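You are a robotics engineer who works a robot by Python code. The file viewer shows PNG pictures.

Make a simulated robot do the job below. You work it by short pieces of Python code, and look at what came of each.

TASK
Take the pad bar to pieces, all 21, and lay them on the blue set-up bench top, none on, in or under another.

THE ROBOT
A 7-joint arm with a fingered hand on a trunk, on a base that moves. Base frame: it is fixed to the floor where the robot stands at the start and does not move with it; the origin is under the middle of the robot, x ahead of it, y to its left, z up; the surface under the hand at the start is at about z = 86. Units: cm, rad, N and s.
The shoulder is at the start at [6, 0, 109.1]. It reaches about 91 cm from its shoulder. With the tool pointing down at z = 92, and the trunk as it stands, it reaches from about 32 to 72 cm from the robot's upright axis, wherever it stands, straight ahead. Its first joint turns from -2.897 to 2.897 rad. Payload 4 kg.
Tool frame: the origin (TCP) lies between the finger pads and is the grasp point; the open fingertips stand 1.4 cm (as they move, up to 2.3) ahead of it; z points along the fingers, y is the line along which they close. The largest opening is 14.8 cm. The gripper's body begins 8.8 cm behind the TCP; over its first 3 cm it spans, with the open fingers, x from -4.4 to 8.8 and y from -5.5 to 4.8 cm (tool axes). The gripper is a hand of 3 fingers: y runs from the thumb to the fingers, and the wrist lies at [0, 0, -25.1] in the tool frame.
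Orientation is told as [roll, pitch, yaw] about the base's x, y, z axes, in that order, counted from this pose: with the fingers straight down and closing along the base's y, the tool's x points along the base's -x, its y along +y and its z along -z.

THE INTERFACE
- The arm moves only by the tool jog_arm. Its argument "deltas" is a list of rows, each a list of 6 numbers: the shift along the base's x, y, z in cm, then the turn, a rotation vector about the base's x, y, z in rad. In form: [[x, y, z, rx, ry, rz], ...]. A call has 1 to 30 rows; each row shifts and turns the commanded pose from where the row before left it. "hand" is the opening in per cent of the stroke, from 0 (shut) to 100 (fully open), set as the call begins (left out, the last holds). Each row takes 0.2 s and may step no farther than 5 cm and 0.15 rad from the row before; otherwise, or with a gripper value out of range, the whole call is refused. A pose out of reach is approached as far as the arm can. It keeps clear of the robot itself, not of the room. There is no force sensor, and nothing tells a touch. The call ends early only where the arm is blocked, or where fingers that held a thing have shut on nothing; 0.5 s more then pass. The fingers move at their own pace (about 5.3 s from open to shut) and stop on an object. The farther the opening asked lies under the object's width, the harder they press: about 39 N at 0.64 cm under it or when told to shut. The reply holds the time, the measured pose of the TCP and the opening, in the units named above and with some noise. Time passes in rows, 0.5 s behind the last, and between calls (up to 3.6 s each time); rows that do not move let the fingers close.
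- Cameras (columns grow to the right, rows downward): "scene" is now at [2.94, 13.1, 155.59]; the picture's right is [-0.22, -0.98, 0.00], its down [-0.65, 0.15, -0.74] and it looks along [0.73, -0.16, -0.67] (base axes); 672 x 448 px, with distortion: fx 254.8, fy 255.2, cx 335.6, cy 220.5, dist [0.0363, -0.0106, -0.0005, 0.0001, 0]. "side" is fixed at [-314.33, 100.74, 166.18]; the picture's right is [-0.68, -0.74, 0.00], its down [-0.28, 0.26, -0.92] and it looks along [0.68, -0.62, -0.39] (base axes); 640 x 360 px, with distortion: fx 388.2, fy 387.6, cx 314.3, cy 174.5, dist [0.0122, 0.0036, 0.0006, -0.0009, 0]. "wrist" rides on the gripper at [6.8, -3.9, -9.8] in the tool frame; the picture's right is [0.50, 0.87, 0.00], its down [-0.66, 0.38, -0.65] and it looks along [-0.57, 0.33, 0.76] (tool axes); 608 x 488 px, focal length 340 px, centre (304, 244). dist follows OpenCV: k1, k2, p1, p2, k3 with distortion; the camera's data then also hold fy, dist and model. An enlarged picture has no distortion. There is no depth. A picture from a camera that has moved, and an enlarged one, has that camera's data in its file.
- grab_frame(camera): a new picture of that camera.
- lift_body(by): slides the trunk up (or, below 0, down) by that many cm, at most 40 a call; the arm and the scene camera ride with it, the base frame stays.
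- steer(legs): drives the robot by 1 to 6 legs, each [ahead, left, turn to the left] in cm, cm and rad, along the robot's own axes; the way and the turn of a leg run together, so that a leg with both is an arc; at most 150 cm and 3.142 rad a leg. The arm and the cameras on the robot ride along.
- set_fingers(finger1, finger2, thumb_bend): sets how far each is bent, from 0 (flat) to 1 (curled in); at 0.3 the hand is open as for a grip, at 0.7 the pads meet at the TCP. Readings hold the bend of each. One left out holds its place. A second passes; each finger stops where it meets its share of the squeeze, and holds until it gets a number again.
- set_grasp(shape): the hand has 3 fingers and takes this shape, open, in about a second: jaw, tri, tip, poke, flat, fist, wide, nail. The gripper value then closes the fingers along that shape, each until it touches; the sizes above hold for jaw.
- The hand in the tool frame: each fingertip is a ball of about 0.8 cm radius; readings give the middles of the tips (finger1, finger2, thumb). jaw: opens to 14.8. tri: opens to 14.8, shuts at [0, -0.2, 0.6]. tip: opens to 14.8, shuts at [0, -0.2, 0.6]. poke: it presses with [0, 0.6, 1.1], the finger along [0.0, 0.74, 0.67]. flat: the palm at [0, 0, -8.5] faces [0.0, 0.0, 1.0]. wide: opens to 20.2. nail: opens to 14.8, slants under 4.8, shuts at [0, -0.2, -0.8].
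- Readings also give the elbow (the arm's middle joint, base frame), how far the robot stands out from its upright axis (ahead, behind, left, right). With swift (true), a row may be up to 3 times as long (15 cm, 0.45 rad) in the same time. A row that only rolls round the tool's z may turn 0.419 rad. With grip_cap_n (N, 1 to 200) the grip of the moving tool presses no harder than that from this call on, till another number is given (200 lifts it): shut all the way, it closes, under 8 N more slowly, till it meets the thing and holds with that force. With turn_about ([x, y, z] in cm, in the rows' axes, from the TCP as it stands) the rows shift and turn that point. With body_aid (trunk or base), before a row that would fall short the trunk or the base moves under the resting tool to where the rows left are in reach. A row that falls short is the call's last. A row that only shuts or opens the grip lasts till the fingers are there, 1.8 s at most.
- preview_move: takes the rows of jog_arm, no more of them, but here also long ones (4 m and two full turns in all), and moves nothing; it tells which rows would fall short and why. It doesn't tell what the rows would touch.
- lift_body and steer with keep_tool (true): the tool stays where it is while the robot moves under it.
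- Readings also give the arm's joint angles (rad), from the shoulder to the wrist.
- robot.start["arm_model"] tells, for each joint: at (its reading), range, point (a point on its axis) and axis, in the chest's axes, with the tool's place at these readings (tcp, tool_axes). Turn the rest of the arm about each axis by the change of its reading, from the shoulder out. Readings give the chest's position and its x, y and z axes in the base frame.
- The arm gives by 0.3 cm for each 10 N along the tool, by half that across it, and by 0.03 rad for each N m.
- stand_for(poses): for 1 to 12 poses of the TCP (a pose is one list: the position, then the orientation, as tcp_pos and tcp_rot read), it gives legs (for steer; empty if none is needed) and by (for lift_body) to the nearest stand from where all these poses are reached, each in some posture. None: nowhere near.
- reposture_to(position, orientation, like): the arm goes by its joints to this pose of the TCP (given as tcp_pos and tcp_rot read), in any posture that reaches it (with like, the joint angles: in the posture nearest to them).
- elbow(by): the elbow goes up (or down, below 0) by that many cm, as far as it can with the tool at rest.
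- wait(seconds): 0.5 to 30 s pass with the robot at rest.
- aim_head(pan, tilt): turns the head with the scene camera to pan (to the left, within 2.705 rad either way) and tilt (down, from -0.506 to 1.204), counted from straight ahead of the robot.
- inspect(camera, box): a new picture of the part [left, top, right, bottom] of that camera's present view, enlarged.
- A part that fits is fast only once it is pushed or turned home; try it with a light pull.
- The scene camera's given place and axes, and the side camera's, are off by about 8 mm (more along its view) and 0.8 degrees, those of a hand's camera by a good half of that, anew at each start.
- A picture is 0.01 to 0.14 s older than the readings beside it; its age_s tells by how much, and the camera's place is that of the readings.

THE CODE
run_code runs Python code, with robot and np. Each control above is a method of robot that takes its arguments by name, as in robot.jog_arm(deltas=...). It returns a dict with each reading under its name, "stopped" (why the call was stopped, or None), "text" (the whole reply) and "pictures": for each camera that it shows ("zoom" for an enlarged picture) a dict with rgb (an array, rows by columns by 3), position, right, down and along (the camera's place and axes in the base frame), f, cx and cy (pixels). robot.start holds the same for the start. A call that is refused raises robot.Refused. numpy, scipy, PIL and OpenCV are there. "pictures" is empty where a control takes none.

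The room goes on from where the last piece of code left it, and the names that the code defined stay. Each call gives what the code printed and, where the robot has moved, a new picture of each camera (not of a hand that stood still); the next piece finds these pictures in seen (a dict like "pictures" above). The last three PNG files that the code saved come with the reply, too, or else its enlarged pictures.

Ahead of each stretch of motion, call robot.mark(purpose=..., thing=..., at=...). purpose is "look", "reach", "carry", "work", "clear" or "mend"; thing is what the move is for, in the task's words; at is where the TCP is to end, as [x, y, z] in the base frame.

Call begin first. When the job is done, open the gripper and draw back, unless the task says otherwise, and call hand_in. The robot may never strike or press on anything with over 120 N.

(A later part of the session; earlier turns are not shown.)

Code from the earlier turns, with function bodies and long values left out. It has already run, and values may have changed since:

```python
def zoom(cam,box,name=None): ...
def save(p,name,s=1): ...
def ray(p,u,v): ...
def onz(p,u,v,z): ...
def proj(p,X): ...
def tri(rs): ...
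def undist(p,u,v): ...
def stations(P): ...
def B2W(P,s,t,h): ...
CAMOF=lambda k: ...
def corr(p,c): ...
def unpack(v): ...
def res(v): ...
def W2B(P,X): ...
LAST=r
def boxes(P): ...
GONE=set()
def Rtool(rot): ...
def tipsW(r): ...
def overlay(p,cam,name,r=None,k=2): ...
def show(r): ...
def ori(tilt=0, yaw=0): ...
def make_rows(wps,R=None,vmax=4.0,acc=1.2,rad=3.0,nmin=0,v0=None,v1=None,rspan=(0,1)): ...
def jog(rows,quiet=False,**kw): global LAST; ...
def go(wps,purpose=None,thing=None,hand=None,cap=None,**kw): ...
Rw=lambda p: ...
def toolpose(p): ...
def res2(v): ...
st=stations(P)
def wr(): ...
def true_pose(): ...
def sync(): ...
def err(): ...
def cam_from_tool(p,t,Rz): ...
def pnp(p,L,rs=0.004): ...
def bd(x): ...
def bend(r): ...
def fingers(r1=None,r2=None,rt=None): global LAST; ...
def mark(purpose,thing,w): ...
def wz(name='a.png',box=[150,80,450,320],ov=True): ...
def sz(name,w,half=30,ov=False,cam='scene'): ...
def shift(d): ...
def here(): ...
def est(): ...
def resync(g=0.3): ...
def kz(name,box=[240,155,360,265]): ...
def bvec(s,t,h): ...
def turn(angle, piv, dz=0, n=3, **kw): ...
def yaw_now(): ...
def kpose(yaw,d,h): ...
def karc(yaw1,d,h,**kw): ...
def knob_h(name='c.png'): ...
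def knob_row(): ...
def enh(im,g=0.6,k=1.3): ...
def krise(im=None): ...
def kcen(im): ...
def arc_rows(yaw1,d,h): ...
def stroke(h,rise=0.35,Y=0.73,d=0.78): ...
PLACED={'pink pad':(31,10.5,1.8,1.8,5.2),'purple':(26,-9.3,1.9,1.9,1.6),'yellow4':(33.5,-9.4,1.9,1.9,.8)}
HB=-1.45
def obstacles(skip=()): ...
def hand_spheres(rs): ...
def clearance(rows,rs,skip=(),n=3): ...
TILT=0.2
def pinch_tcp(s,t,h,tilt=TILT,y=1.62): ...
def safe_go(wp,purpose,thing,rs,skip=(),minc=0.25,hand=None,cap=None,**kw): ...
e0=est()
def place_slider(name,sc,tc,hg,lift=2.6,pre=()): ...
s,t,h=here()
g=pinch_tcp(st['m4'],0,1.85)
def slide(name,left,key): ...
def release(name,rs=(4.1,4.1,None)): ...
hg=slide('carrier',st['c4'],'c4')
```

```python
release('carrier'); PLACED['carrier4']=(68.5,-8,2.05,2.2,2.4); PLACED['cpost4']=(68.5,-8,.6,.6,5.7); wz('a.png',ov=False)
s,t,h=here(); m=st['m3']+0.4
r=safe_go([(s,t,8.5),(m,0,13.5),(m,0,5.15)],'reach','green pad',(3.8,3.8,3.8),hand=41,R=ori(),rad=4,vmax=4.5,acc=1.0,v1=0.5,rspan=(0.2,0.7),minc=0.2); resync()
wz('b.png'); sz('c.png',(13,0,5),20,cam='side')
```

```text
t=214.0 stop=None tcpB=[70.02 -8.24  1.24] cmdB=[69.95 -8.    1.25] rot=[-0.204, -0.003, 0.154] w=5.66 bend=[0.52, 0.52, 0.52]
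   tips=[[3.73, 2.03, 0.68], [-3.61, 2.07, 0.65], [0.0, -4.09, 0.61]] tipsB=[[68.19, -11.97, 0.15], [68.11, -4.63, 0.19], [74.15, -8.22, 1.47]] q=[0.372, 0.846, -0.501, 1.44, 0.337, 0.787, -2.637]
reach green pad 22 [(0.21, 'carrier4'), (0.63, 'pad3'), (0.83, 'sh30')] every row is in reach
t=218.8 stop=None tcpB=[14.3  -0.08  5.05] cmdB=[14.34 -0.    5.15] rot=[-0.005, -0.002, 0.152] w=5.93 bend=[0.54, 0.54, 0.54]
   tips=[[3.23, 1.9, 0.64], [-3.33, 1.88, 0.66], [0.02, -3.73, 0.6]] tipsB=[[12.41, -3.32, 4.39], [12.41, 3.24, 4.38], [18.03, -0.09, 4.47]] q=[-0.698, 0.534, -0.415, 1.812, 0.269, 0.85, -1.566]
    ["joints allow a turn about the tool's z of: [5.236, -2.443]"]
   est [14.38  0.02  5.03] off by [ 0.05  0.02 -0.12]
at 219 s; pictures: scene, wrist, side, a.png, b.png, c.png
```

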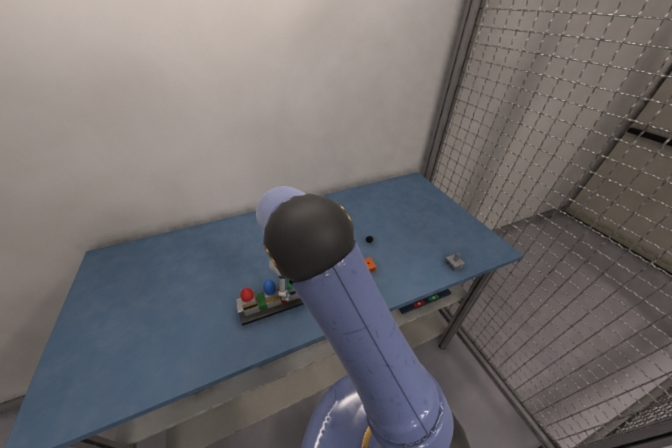

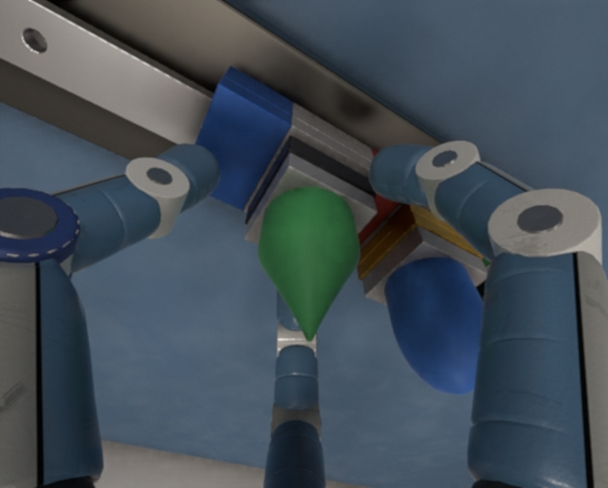

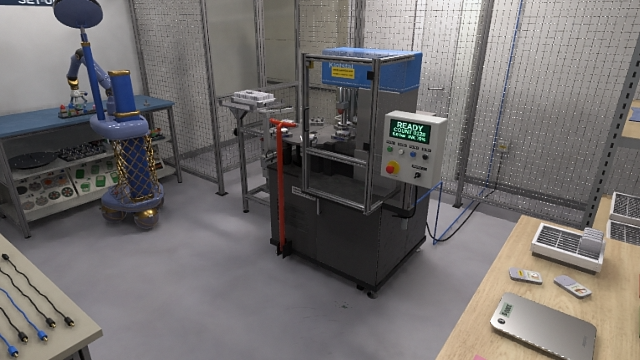

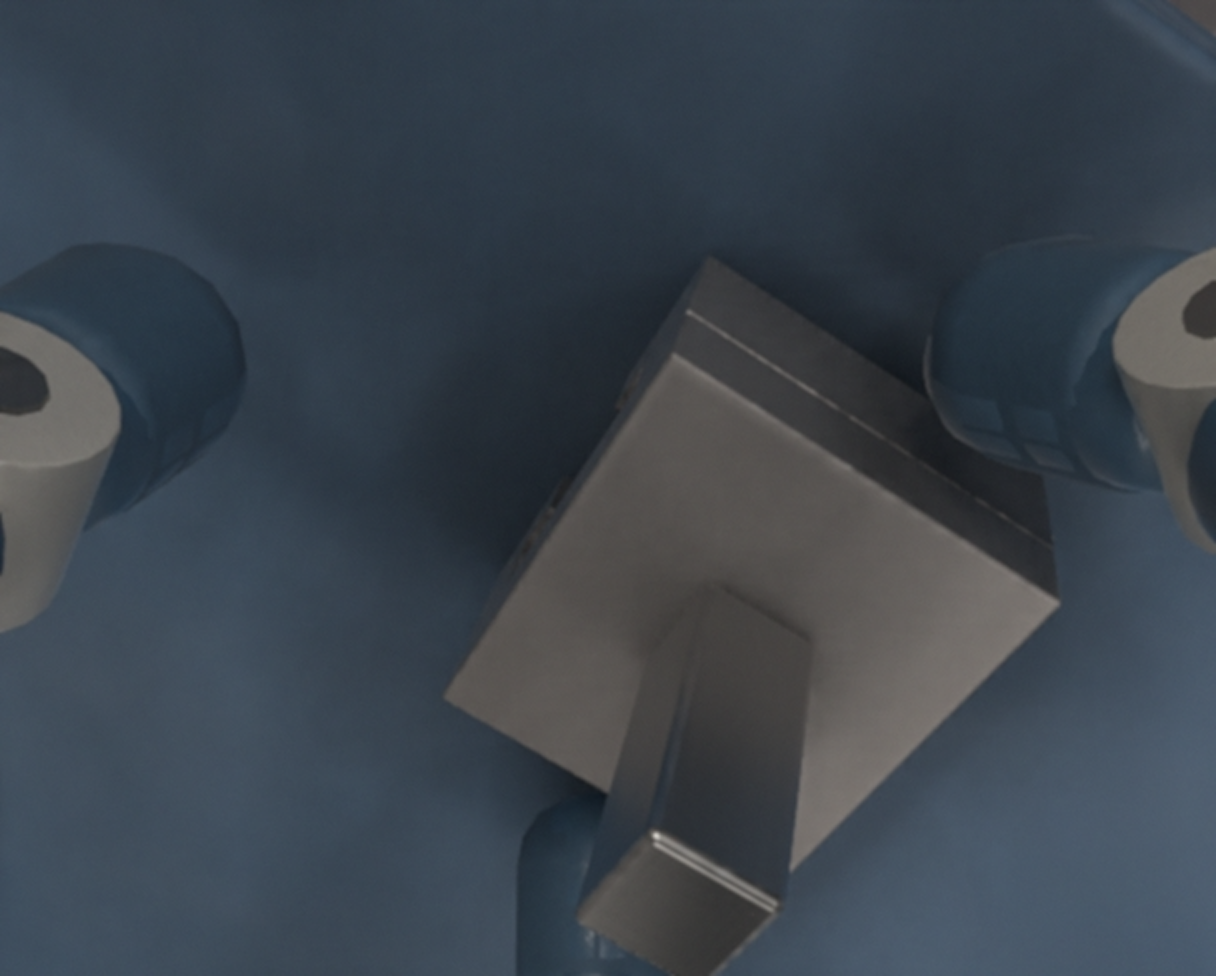

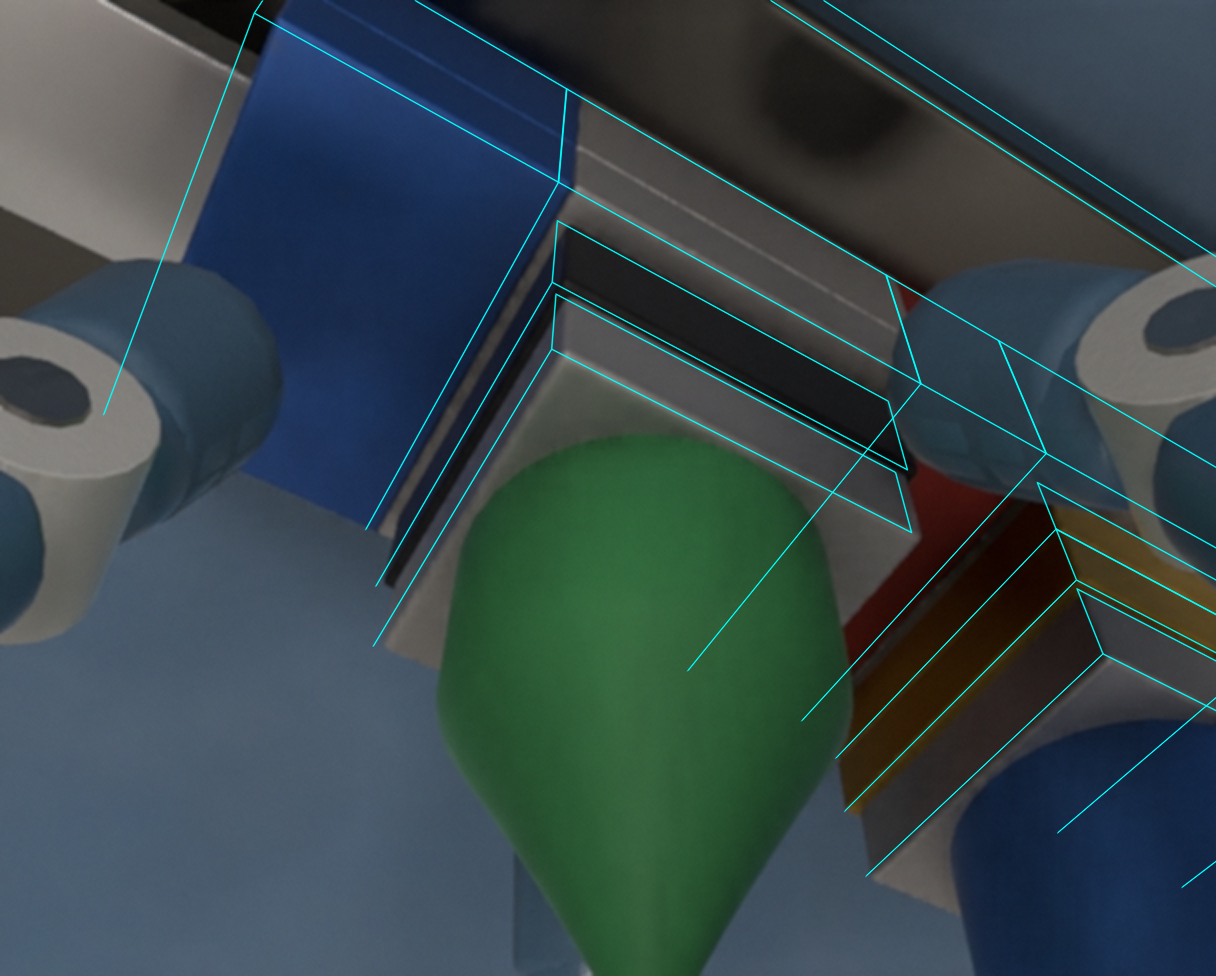

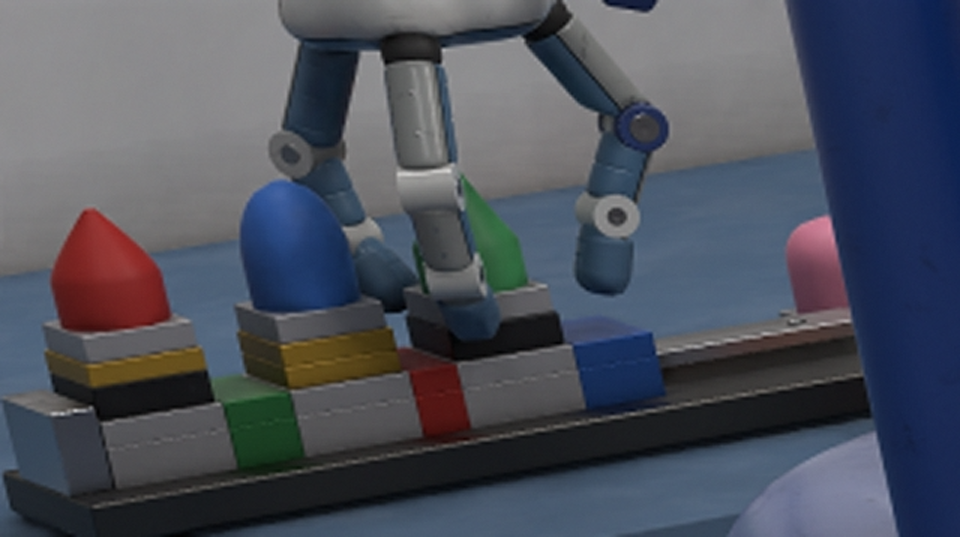

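```python
def grip_lift(name,key,dh,cap=12):
    s,t,h=here(); mark('work',name,(s,t,h+dh))
    jog(np.zeros((1,6)),hand=0,grip_cap_n=cap); GONE.add(key)
    jog(make_rows([(s,t,h+dh)],vmax=1.1,acc=0.3)); print('   est',est()-here()); return h
hg=grip_lift('green pad','pad3',3.2)
wz('a.png',ov=False); sz('b.png',(13,0,5),20,cam='side')
```

```text
t=220.5 stop=None tcpB=[14.32 -0.08  5.05] cmdB=[14.35  0.01  5.11] rot=[-0.005, -0.002, 0.152] w=3.16 bend=[0.6, 0.6, 0.63]
   tips=[[2.44, 1.32, 0.52], [-2.32, 1.17, 0.45], [0.03, -1.89, 0.54]] tipsB=[[13.01, -2.53, 4.52], [13.14, 2.23, 4.6], [16.21, -0.11, 4.52]] q=[-0.698, 0.534, -0.415, 1.813, 0.269, 0.85, -1.566]
    ["joints allow a turn about the tool's z of: [5.236, -2.443]"]
t=222.2 stop=None tcpB=[14.42 -0.33  8.39] cmdB=[14.35  0.01  8.31] rot=[-0.005, -0.002, 0.152] w=3.13 bend=[0.6, 0.6, 0.64]
   tips=[[2.3, 1.26, 0.56], [-2.28, 1.26, 0.58], [-0.05, -1.82, 0.51]] tipsB=[[13.17, -2.64, 7.82], [13.16, 1.94, 7.81], [16.24, -0.28, 7.89]] q=[-0.712, 0.475, -0.428, 1.789, 0.232, 0.925, -1.536]
    ["joints allow a turn about the tool's z of: [5.236, -2.443]"]
   est [ 0.09 -0.11  0.02]
at 222 s; pictures: scene, wrist, side, a.png, b.png
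```

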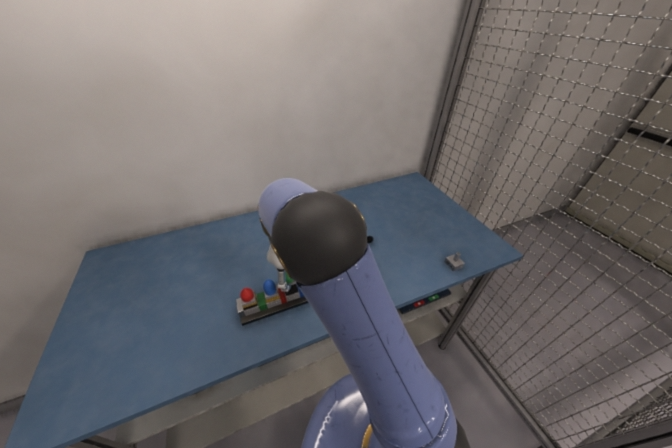

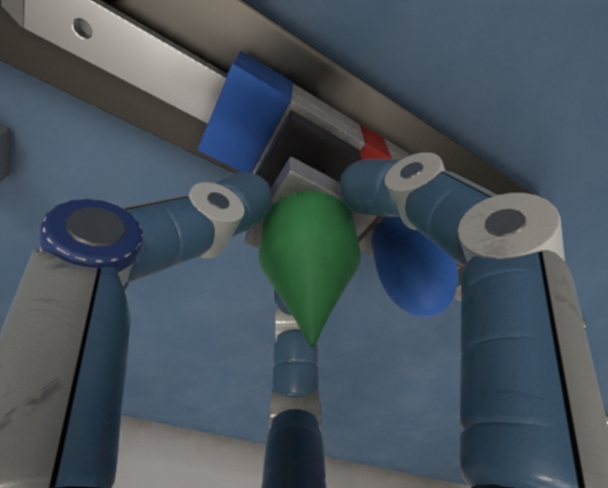

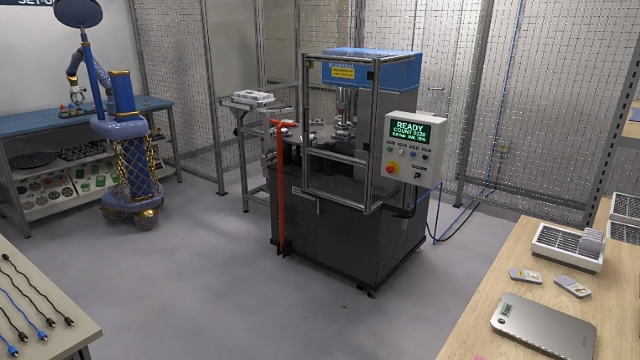

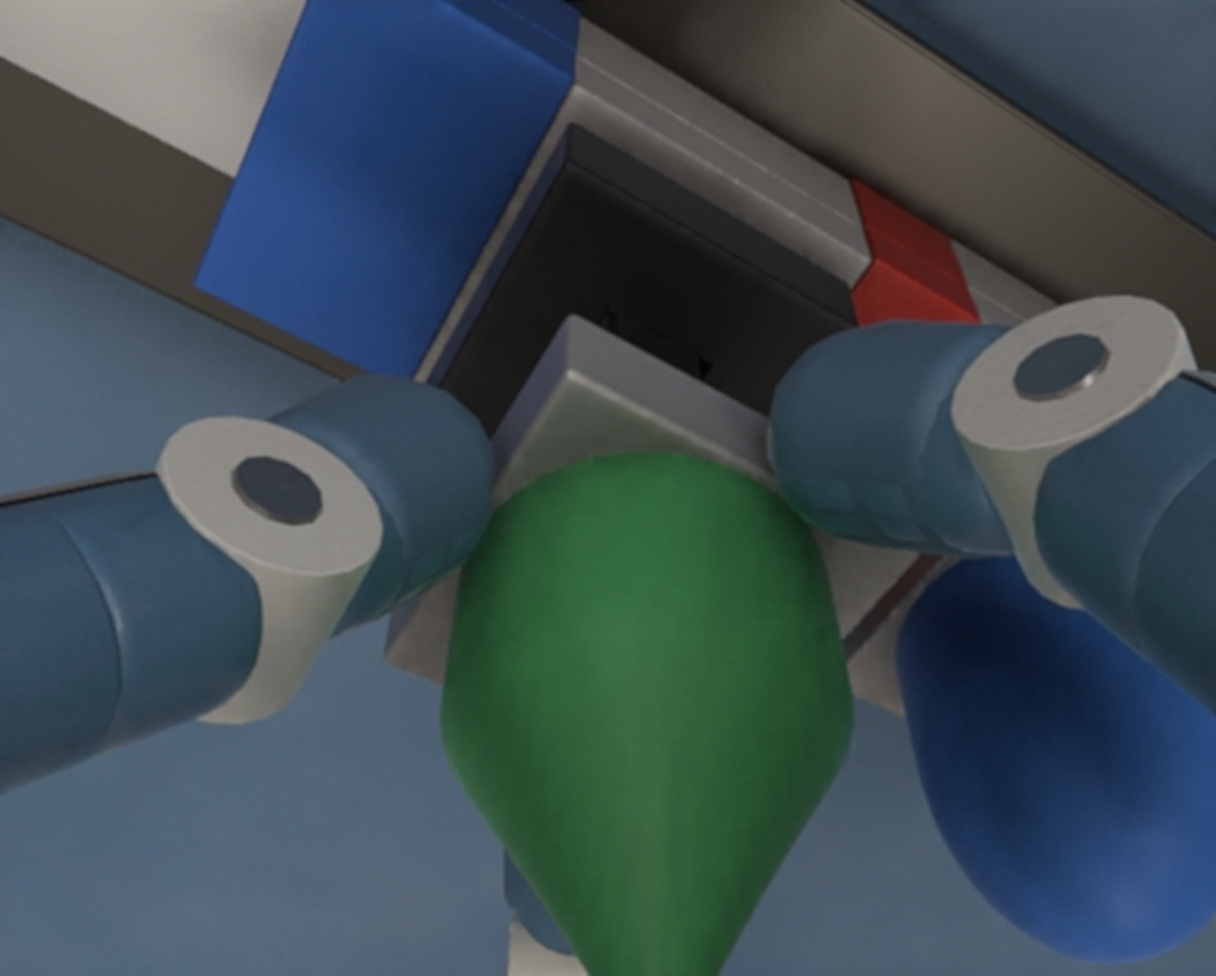

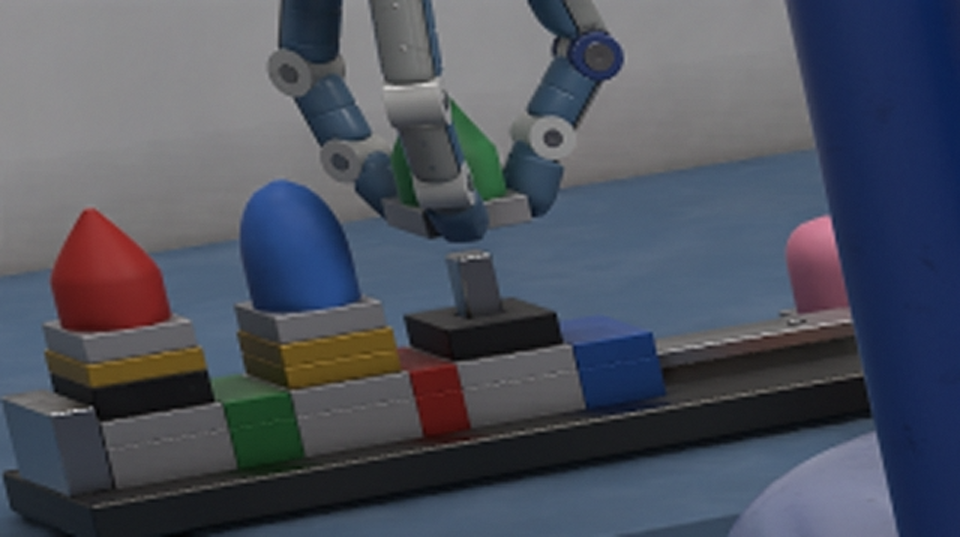

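```python
def put(name,sc,tc,hp,size,key=None,top=None,hand=39):
    s,t,h=here(); top=top or h+0.3
    safe_go([(sc+0.4,tc,top),(sc+0.4,tc,hp)],'carry',name,(3,3,2.2),rad=4,vmax=3.5,acc=0.9,v1=0.35); resync(); wz('a.png',ov=False)
    mark('clear',name,(sc+0.4,tc,6)); jog(np.zeros((1,6)),hand=hand); PLACED[key or name]=(sc,tc,*size); wz('b.png',ov=False)
def reach(name,g,top=9.0,rs=(3.7,3.7,3.7),**kw):
    s,t,h=here(); k=dict(rad=3.5,vmax=4,acc=1.0,v1=0.5); k.update(kw)
    safe_go([(s,t,top),(g[0],g[1],top),g],'reach',name,rs,**k); resync(); wz('c.png')
put('green pad',20.7,10.5,0.1,(1.8,1.8,5.9))
reach('black shim',(st['m3']+0.35,0,4.1),top=9.3,minc=0.15)
```

```text
carry green pad 13 [(1.19, 'post3'), (1.32, 'pink pad'), (1.94, 'plate')] every row is in reach
t=225.0 stop=None tcpB=[21.05 10.26  0.23] cmdB=[21.1 10.5  0.1] rot=[-0.005, -0.002, 0.152] w=3.13 bend=[0.6, 0.6, 0.64]
   tips=[[2.29, 1.31, 0.46], [-2.28, 1.26, 0.58], [-0.05, -1.82, 0.51]] tipsB=[[19.75, 7.97, -0.24], [19.79, 12.54, -0.35], [22.87, 10.32, -0.27]] q=[-0.443, 0.85, -0.365, 1.401, 0.328, 0.949, -1.719]
    ["joints allow a turn about the tool's z of: [5.236, -2.094]"]
   est [20.98 10.44  0.24] off by [-0.12 -0.06  0.14]
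t=226.4 stop=None tcpB=[21.05 10.26  0.28] cmdB=[21.06 10.48  0.14] rot=[-0.005, -0.002, 0.152] w=5.71 bend=[0.54, 0.54, 0.55]
   tips=[[3.28, 1.88, 0.62], [-3.18, 1.91, 0.57], [-0.02, -3.65, 0.61]] tipsB=[[19.18, 6.98, -0.36], [19.13, 13.44, -0.3], [24.7, 10.29, -0.31]] q=[-0.443, 0.848, -0.365, 1.401, 0.328, 0.949, -1.719]
    ["joints allow a turn about the tool's z of: [5.236, -2.094]"]
reach black shim 12 [(0.24, 'b'), (0.46, 'sh30'), (0.51, 'green pad')] every row is in reach
t=229.2 stop=None tcpB=[14.33 -0.29  4.04] cmdB=[14.29 -0.    4.1 ] rot=[-0.005, -0.002, 0.152] w=5.71 bend=[0.54, 0.54, 0.55]
   tips=[[3.2, 1.89, 0.63], [-3.18, 1.91, 0.57], [-0.02, -3.65, 0.61]] tipsB=[[12.45, -3.49, 3.39], [12.41, 2.89, 3.46], [17.98, -0.26, 3.45]] q=[-0.691, 0.546, -0.401, 1.826, 0.272, 0.824, -1.564]
    ["joints allow a turn about the tool's z of: [5.236, -2.443]"]
   est [14.43 -0.12  4.26] off by [ 0.14 -0.12  0.16]
at 229 s; pictures: scene, wrist, side, a.png, b.png, c.png
```

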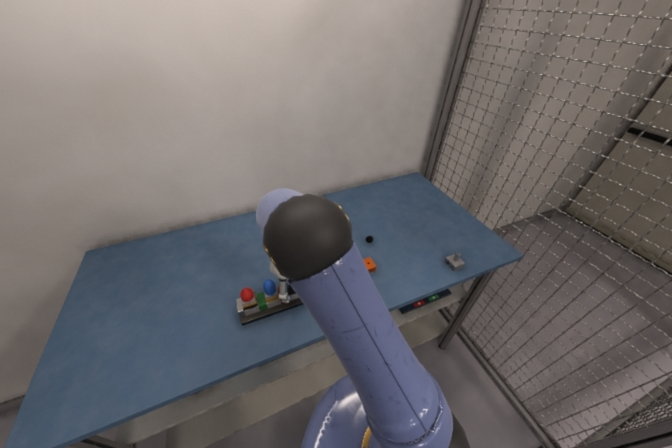

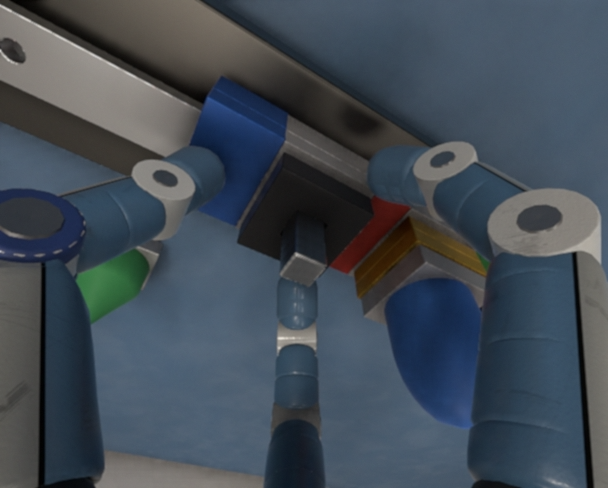

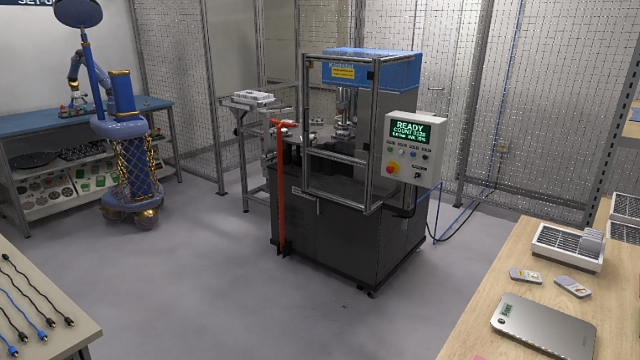

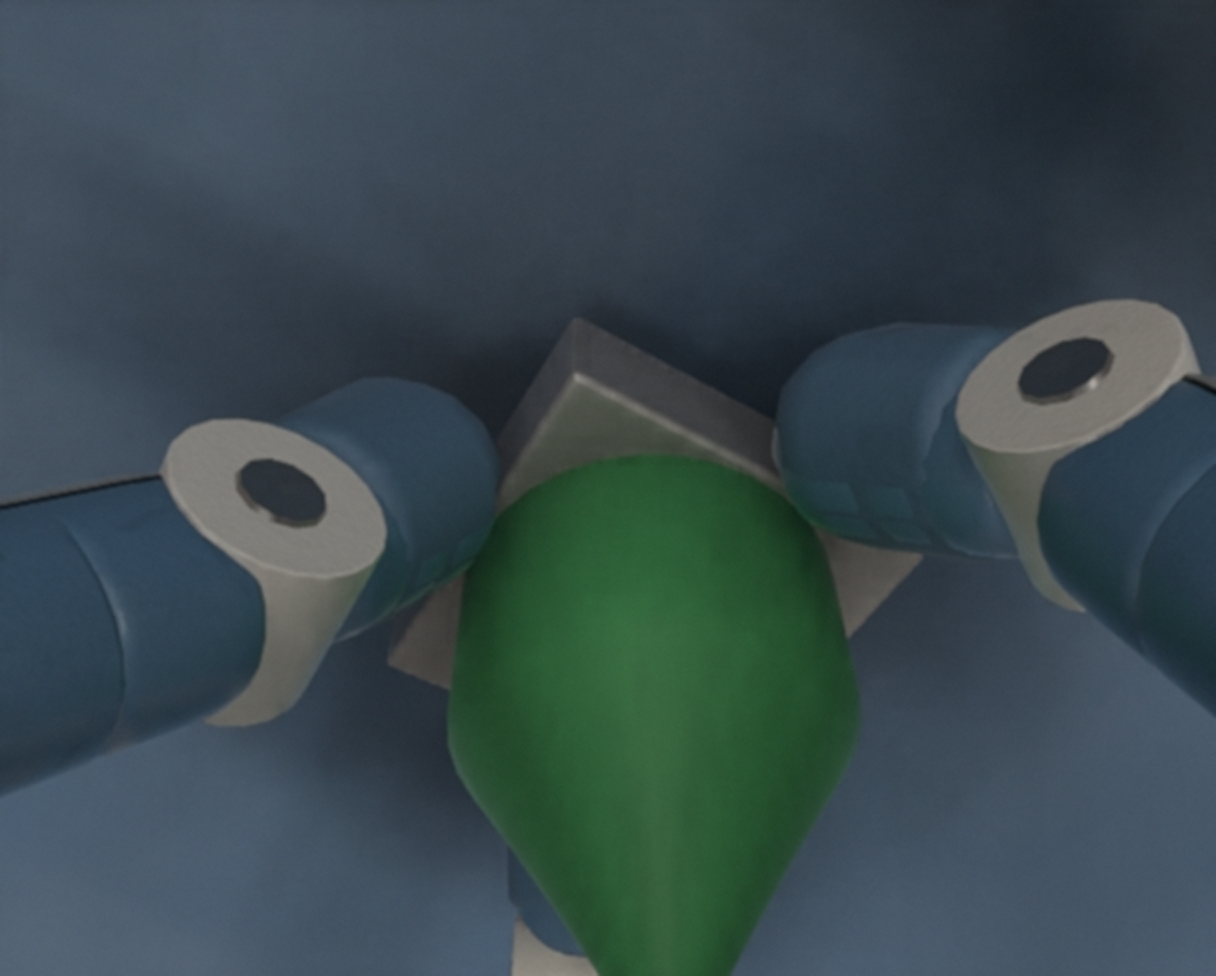

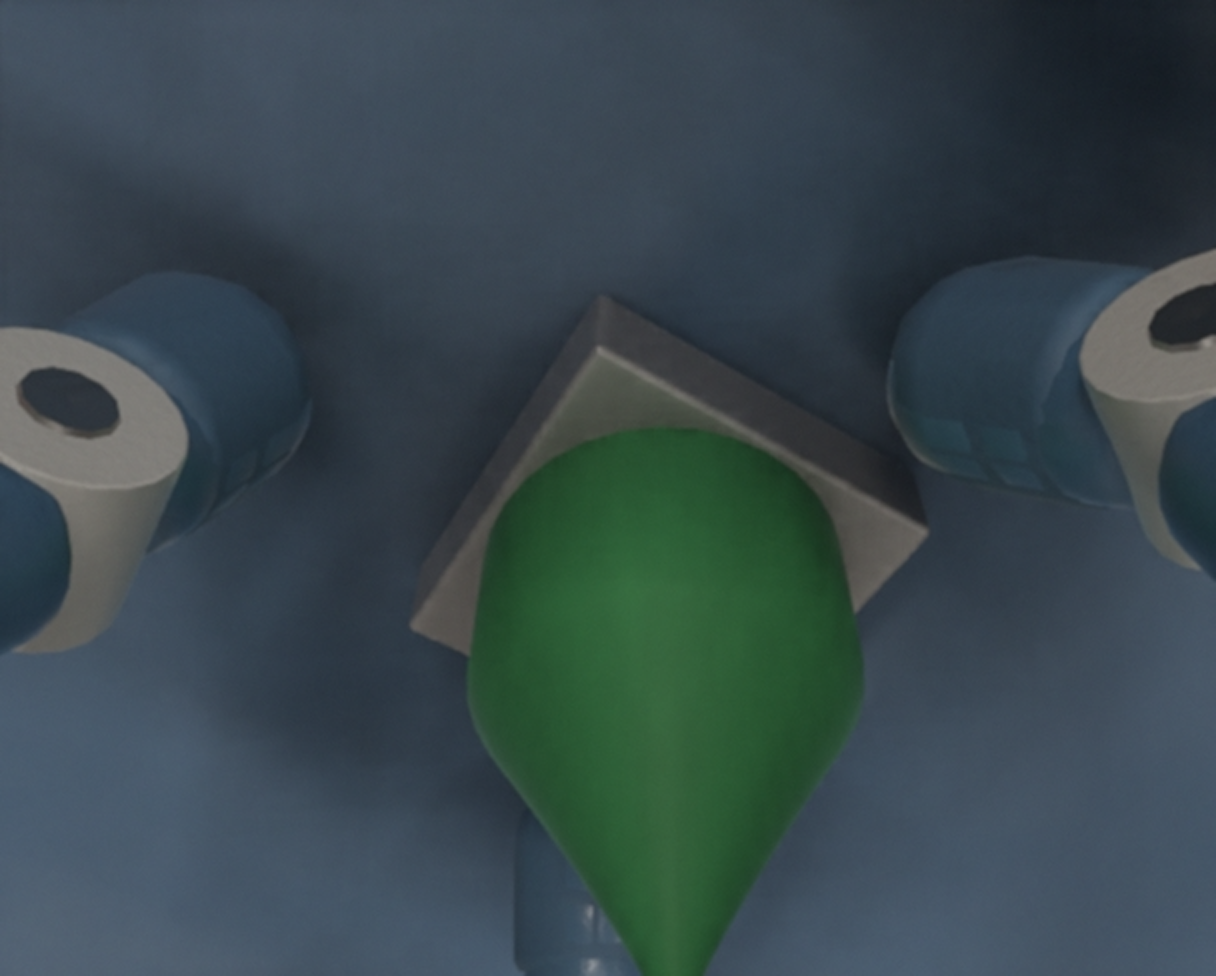

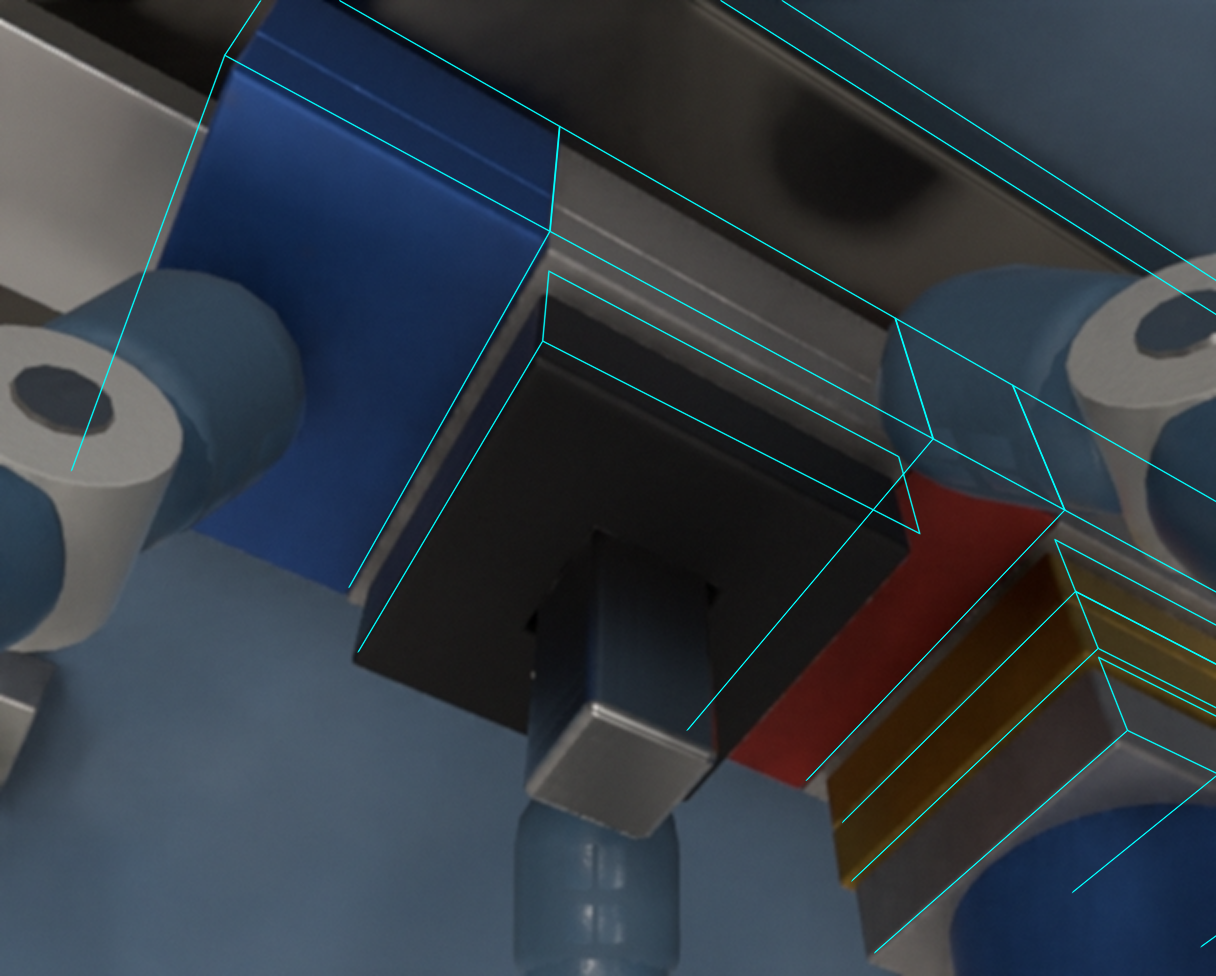

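```python
hg=grip_lift('black shim','sh30',4.4); assert max(LAST['bend'])<0.66
put('black shim',18.2,-9.3,0.22,(1.9,1.9,1.2),key='black3')
reach('blue spacer',pinch_tcp(17.33,0,1.8),top=8.0,rs=(4.1,4.1,4.1),hand=45,R=ori(TILT),rspan=(0.2,0.8),minc=0.1)
```

```text
t=230.9 stop=None tcpB=[14.33 -0.3   4.04] cmdB=[14.33 -0.04  4.15] rot=[-0.005, -0.002, 0.152] w=3.41 bend=[0.6, 0.59, 0.63]
   tips=[[2.41, 1.29, 0.66], [-2.52, 1.28, 0.6], [0.05, -2.03, 0.52]] tipsB=[[13.05, -2.71, 3.37], [13.04, 2.22, 3.44], [16.36, -0.34, 3.53]] q=[-0.691, 0.546, -0.401, 1.826, 0.272, 0.822, -1.564]
    ["joints allow a turn about the tool's z of: [5.236, -2.443]"]
t=233.0 stop=None tcpB=[14.25 -0.17  8.46] cmdB=[14.33 -0.04  8.55] rot=[-0.007, -0.002, 0.151] w=3.4 bend=[0.6, 0.59, 0.63]
   tips=[[2.41, 1.29, 0.66], [-2.52, 1.28, 0.6], [0.03, -1.9, 0.54]] tipsB=[[12.97, -2.58, 7.78], [12.97, 2.35, 7.85], [16.16, -0.19, 7.93]] q=[-0.703, 0.475, -0.417, 1.78, 0.225, 0.934, -1.527]
    ["joints allow a turn about the tool's z of: [5.236, -2.443]"]
   est [ 0.14  0.01 -0.08]
carry black shim 12 [(1.02, 'plate'), (1.04, 'purple'), (1.44, 'post3')] every row is in reach
t=235.7 stop=None tcpB=[18.53 -9.44  0.19] cmdB=[18.6  -9.3   0.22] rot=[-0.007, -0.002, 0.151] w=3.42 bend=[0.6, 0.59, 0.63]
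   tips=[[2.4, 1.36, 0.54], [-2.4, 1.28, 0.51], [0.03, -1.9, 0.54]] tipsB=[[17.18, -11.84, -0.37], [17.25, -7.04, -0.33], [20.44, -9.46, -0.34]] q=[-0.667, 0.415, -0.391, 2.224, 0.288, 0.548, -1.662]
    ["joints allow a turn about the tool's z of: [5.411, -2.618]"]
   est [18.52 -9.36  0.25] off by [-0.08 -0.06  0.03]
t=237.1 stop=None tcpB=[18.52 -9.44  0.17] cmdB=[18.58 -9.32  0.23] rot=[-0.006, 0.0, 0.152] w=5.73 bend=[0.54, 0.54, 0.55]
   tips=[[3.21, 1.94, 0.55], [-3.28, 1.94, 0.61], [-0.01, -3.62, 0.59]] tipsB=[[16.59, -12.66, -0.39], [16.58, -6.17, -0.45], [22.15, -9.42, -0.4]] q=[-0.667, 0.417, -0.391, 2.224, 0.288, 0.546, -1.663]
    ["joints allow a turn about the tool's z of: [5.411, -2.618]"]
reach blue spacer 11 [(0.05, 'purple'), (0.49, 'b'), (0.52, 'plate')] every row is in reach
Traceback (most recent call last):
  File "code50", line 3, in <module>
    reach('blue spacer',pinch_tcp(17.33,0,1.8),top=8.0,rs=(4.1,4.1,4.1),hand=45,R=ori(TILT),rspan=(0.2,0.8),minc=0.1)
    ~~~~~^^^^^^^^^^^^^^^^^^^^^^^^^^^^^^^^^^^^^^^^^^^^^^^^^^^^^^^^^^^^^^^^^^^^^^^^^^^^^^^^^^^^^^^^^^^^^^^^^^^^^^^^^^^^
  File "code49", line 7, in reach
    safe_go([(s,t,top),(g[0],g[1],top),g],'reach',name,rs,**k); resync(); wz('c.png')
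    ~~~~~~~^^^^^^^^^^^^^^^^^^^^^^^^^^^^^^^^^^^^^^^^^^^^^^^^^^^
  File "code43", line 5, in safe_go
    assert c[0][0]>minc and pv.startswith('every')
           ^^^^^^^^^^^^^^^^^^^^^^^^^^^^^^^^^^^^^^^
AssertionError
at 237 s; pictures: scene, wrist, side, a.png, b.png
```

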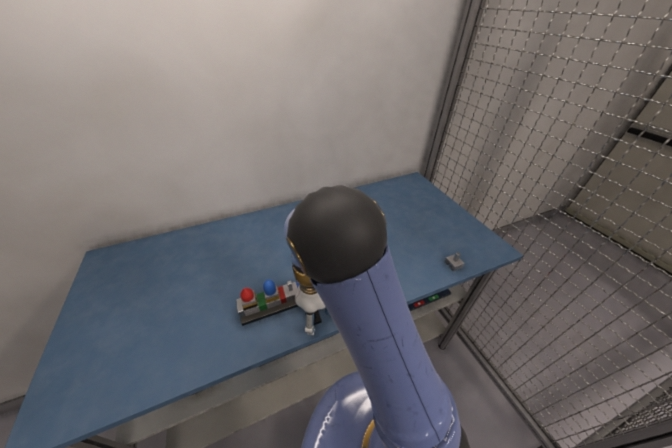

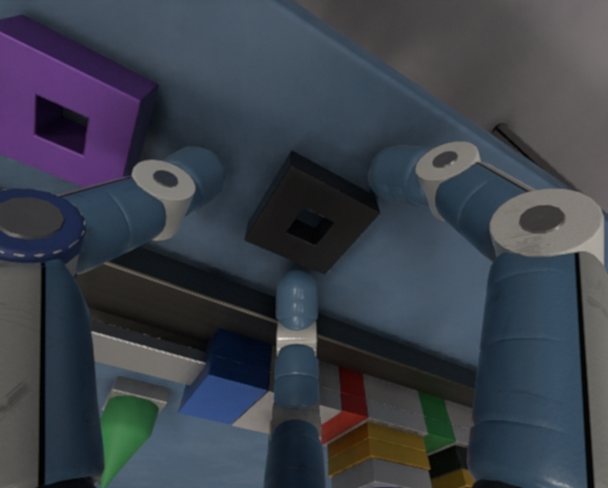

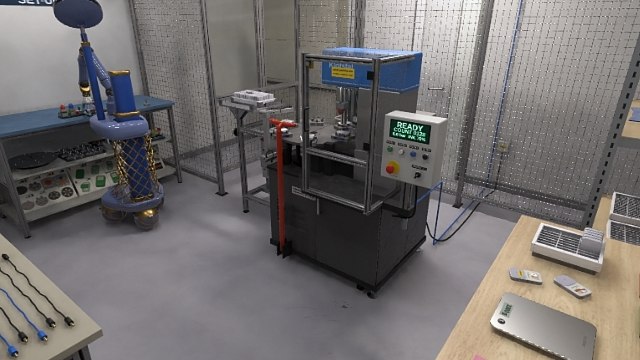

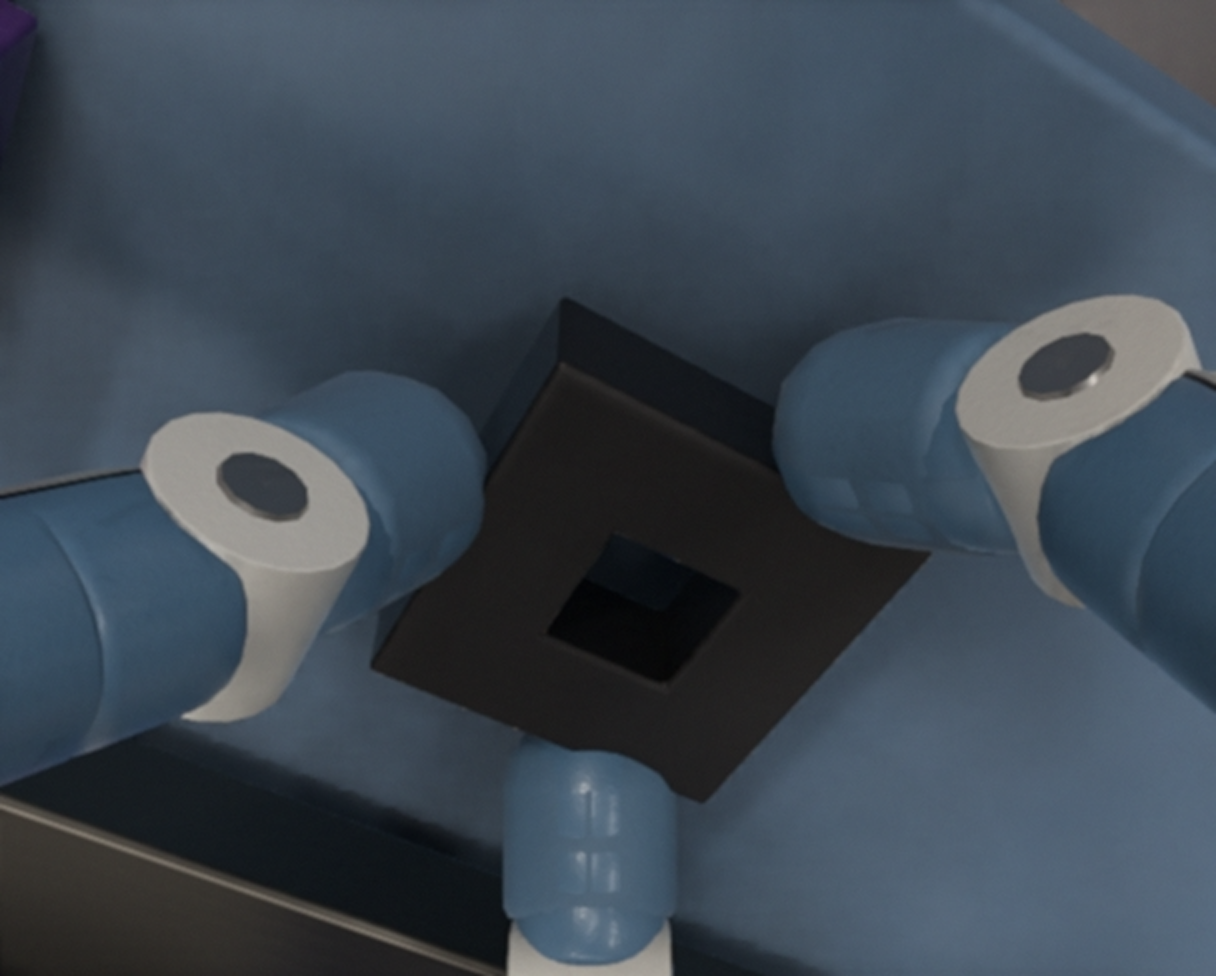

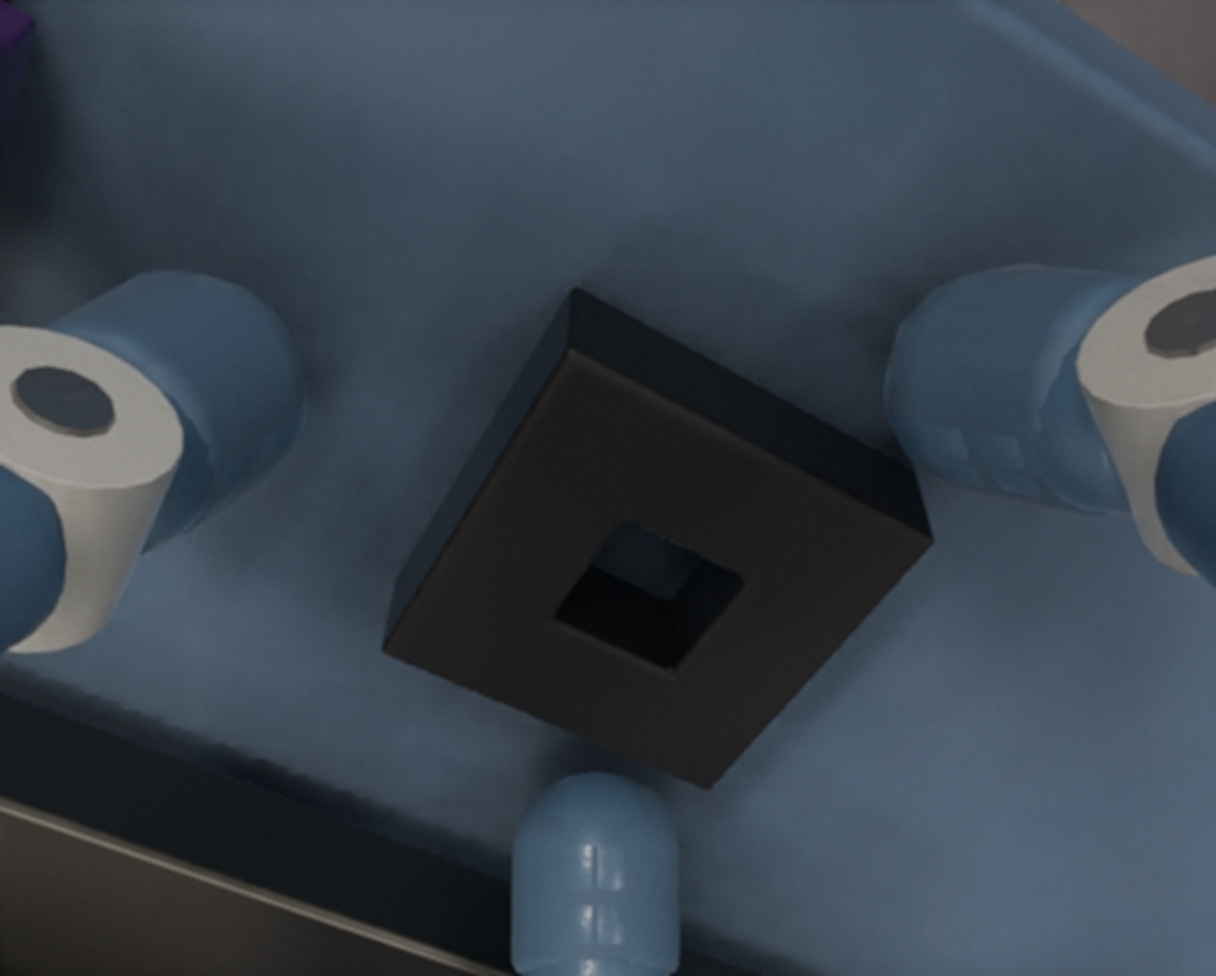

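```python
s,t,h=here(); g=pinch_tcp(17.33,0,1.8)
safe_go([(s-0.8,t,7.5),(g[0],0,7.5),g],'reach','blue spacer',(4.1,4.1,3.9),hand=45,R=ori(TILT),rspan=(0.1,0.8),rad=3.5,vmax=4,acc=1.0,v1=0.5); resync(); wz('c.png')
```

```text
reach blue spacer 11 [(0.16, 'purple'), (0.49, 'b'), (0.51, 'plate')] every row is in reach
Traceback (most recent call last):
  File "code51", line 2, in <module>
    safe_go([(s-0.8,t,7.5),(g[0],0,7.5),g],'reach','blue spacer',(4.1,4.1,3.9),hand=45,R=ori(TILT),rspan=(0.1,0.8),rad=3.5,vmax=4,acc=1.0,v1=0.5); resync(); wz('c.png')
    ~~~~~~~^^^^^^^^^^^^^^^^^^^^^^^^^^^^^^^^^^^^^^^^^^^^^^^^^^^^^^^^^^^^^^^^^^^^^^^^^^^^^^^^^^^^^^^^^^^^^^^^^^^^^^^^^^^^^^^^^^^^^^^^^^^^^^^^^^^^^^
  File "code43", line 5, in safe_go
    assert c[0][0]>minc and pv.startswith('every')
           ^^^^^^^^^^^^^^^^^^^^^^^^^^^^^^^^^^^^^^^
AssertionError
at 237 s; pictures: scene, wrist, side
```

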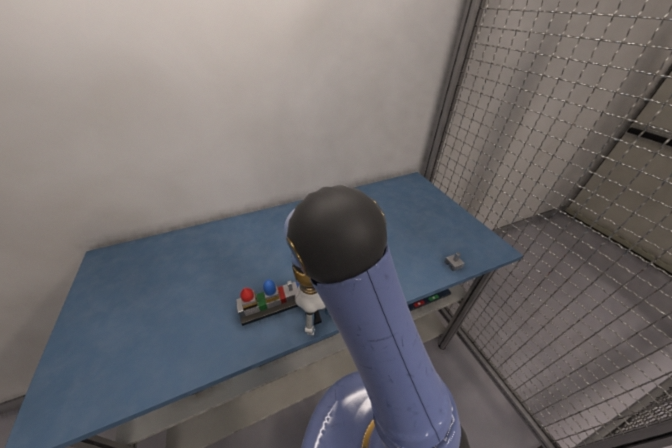

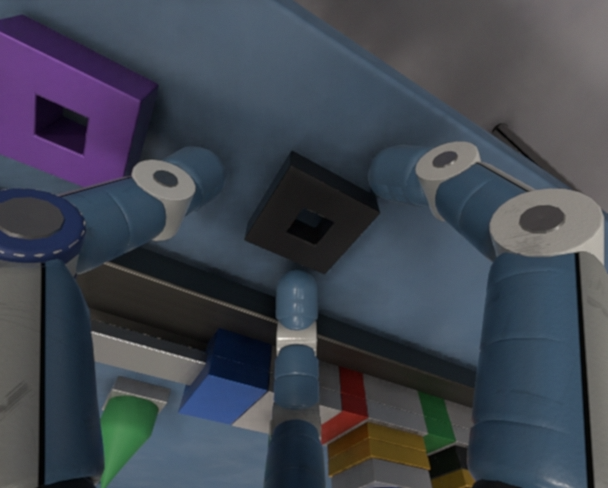

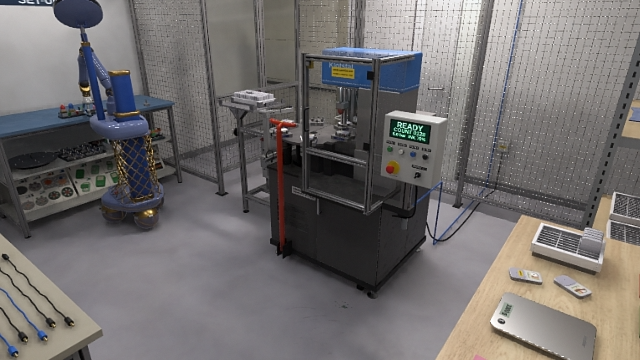

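```python
safe_go([(s-0.8,t,7.5),(g[0],0,7.5),g],'reach','blue spacer',(4.1,4.1,3.9),hand=44,R=ori(TILT),rspan=(0.1,0.8),rad=3.5,vmax=4,acc=1.2,v1=0.5,minc=0.1); resync(); wz('c.png')
```

```text
reach blue spacer 11 [(0.18, 'purple'), (0.49, 'b'), (0.53, 'plate')] every row is in reach
t=239.6 stop=None tcpB=[18.74 -0.11  2.75] cmdB=[18.79 -0.    2.76] rot=[-0.207, -0.002, 0.15] w=6.42 bend=[0.53, 0.52, 0.53]
   tips=[[3.55, 2.03, 0.62], [-3.42, 2.12, 0.61], [-0.07, -4.02, 0.6]] tipsB=[[16.89, -3.66, 1.72], [16.79, 3.31, 1.72], [22.8, -0.04, 2.99]] q=[-0.766, 0.609, -0.489, 1.824, 0.098, 0.808, -1.44]
    ["joints allow a turn about the tool's z of: [5.236, -2.443]"]
   est [18.77  0.16  2.8 ] off by [-0.02  0.16  0.04]
at 240 s; pictures: scene, wrist, side, c.png
```

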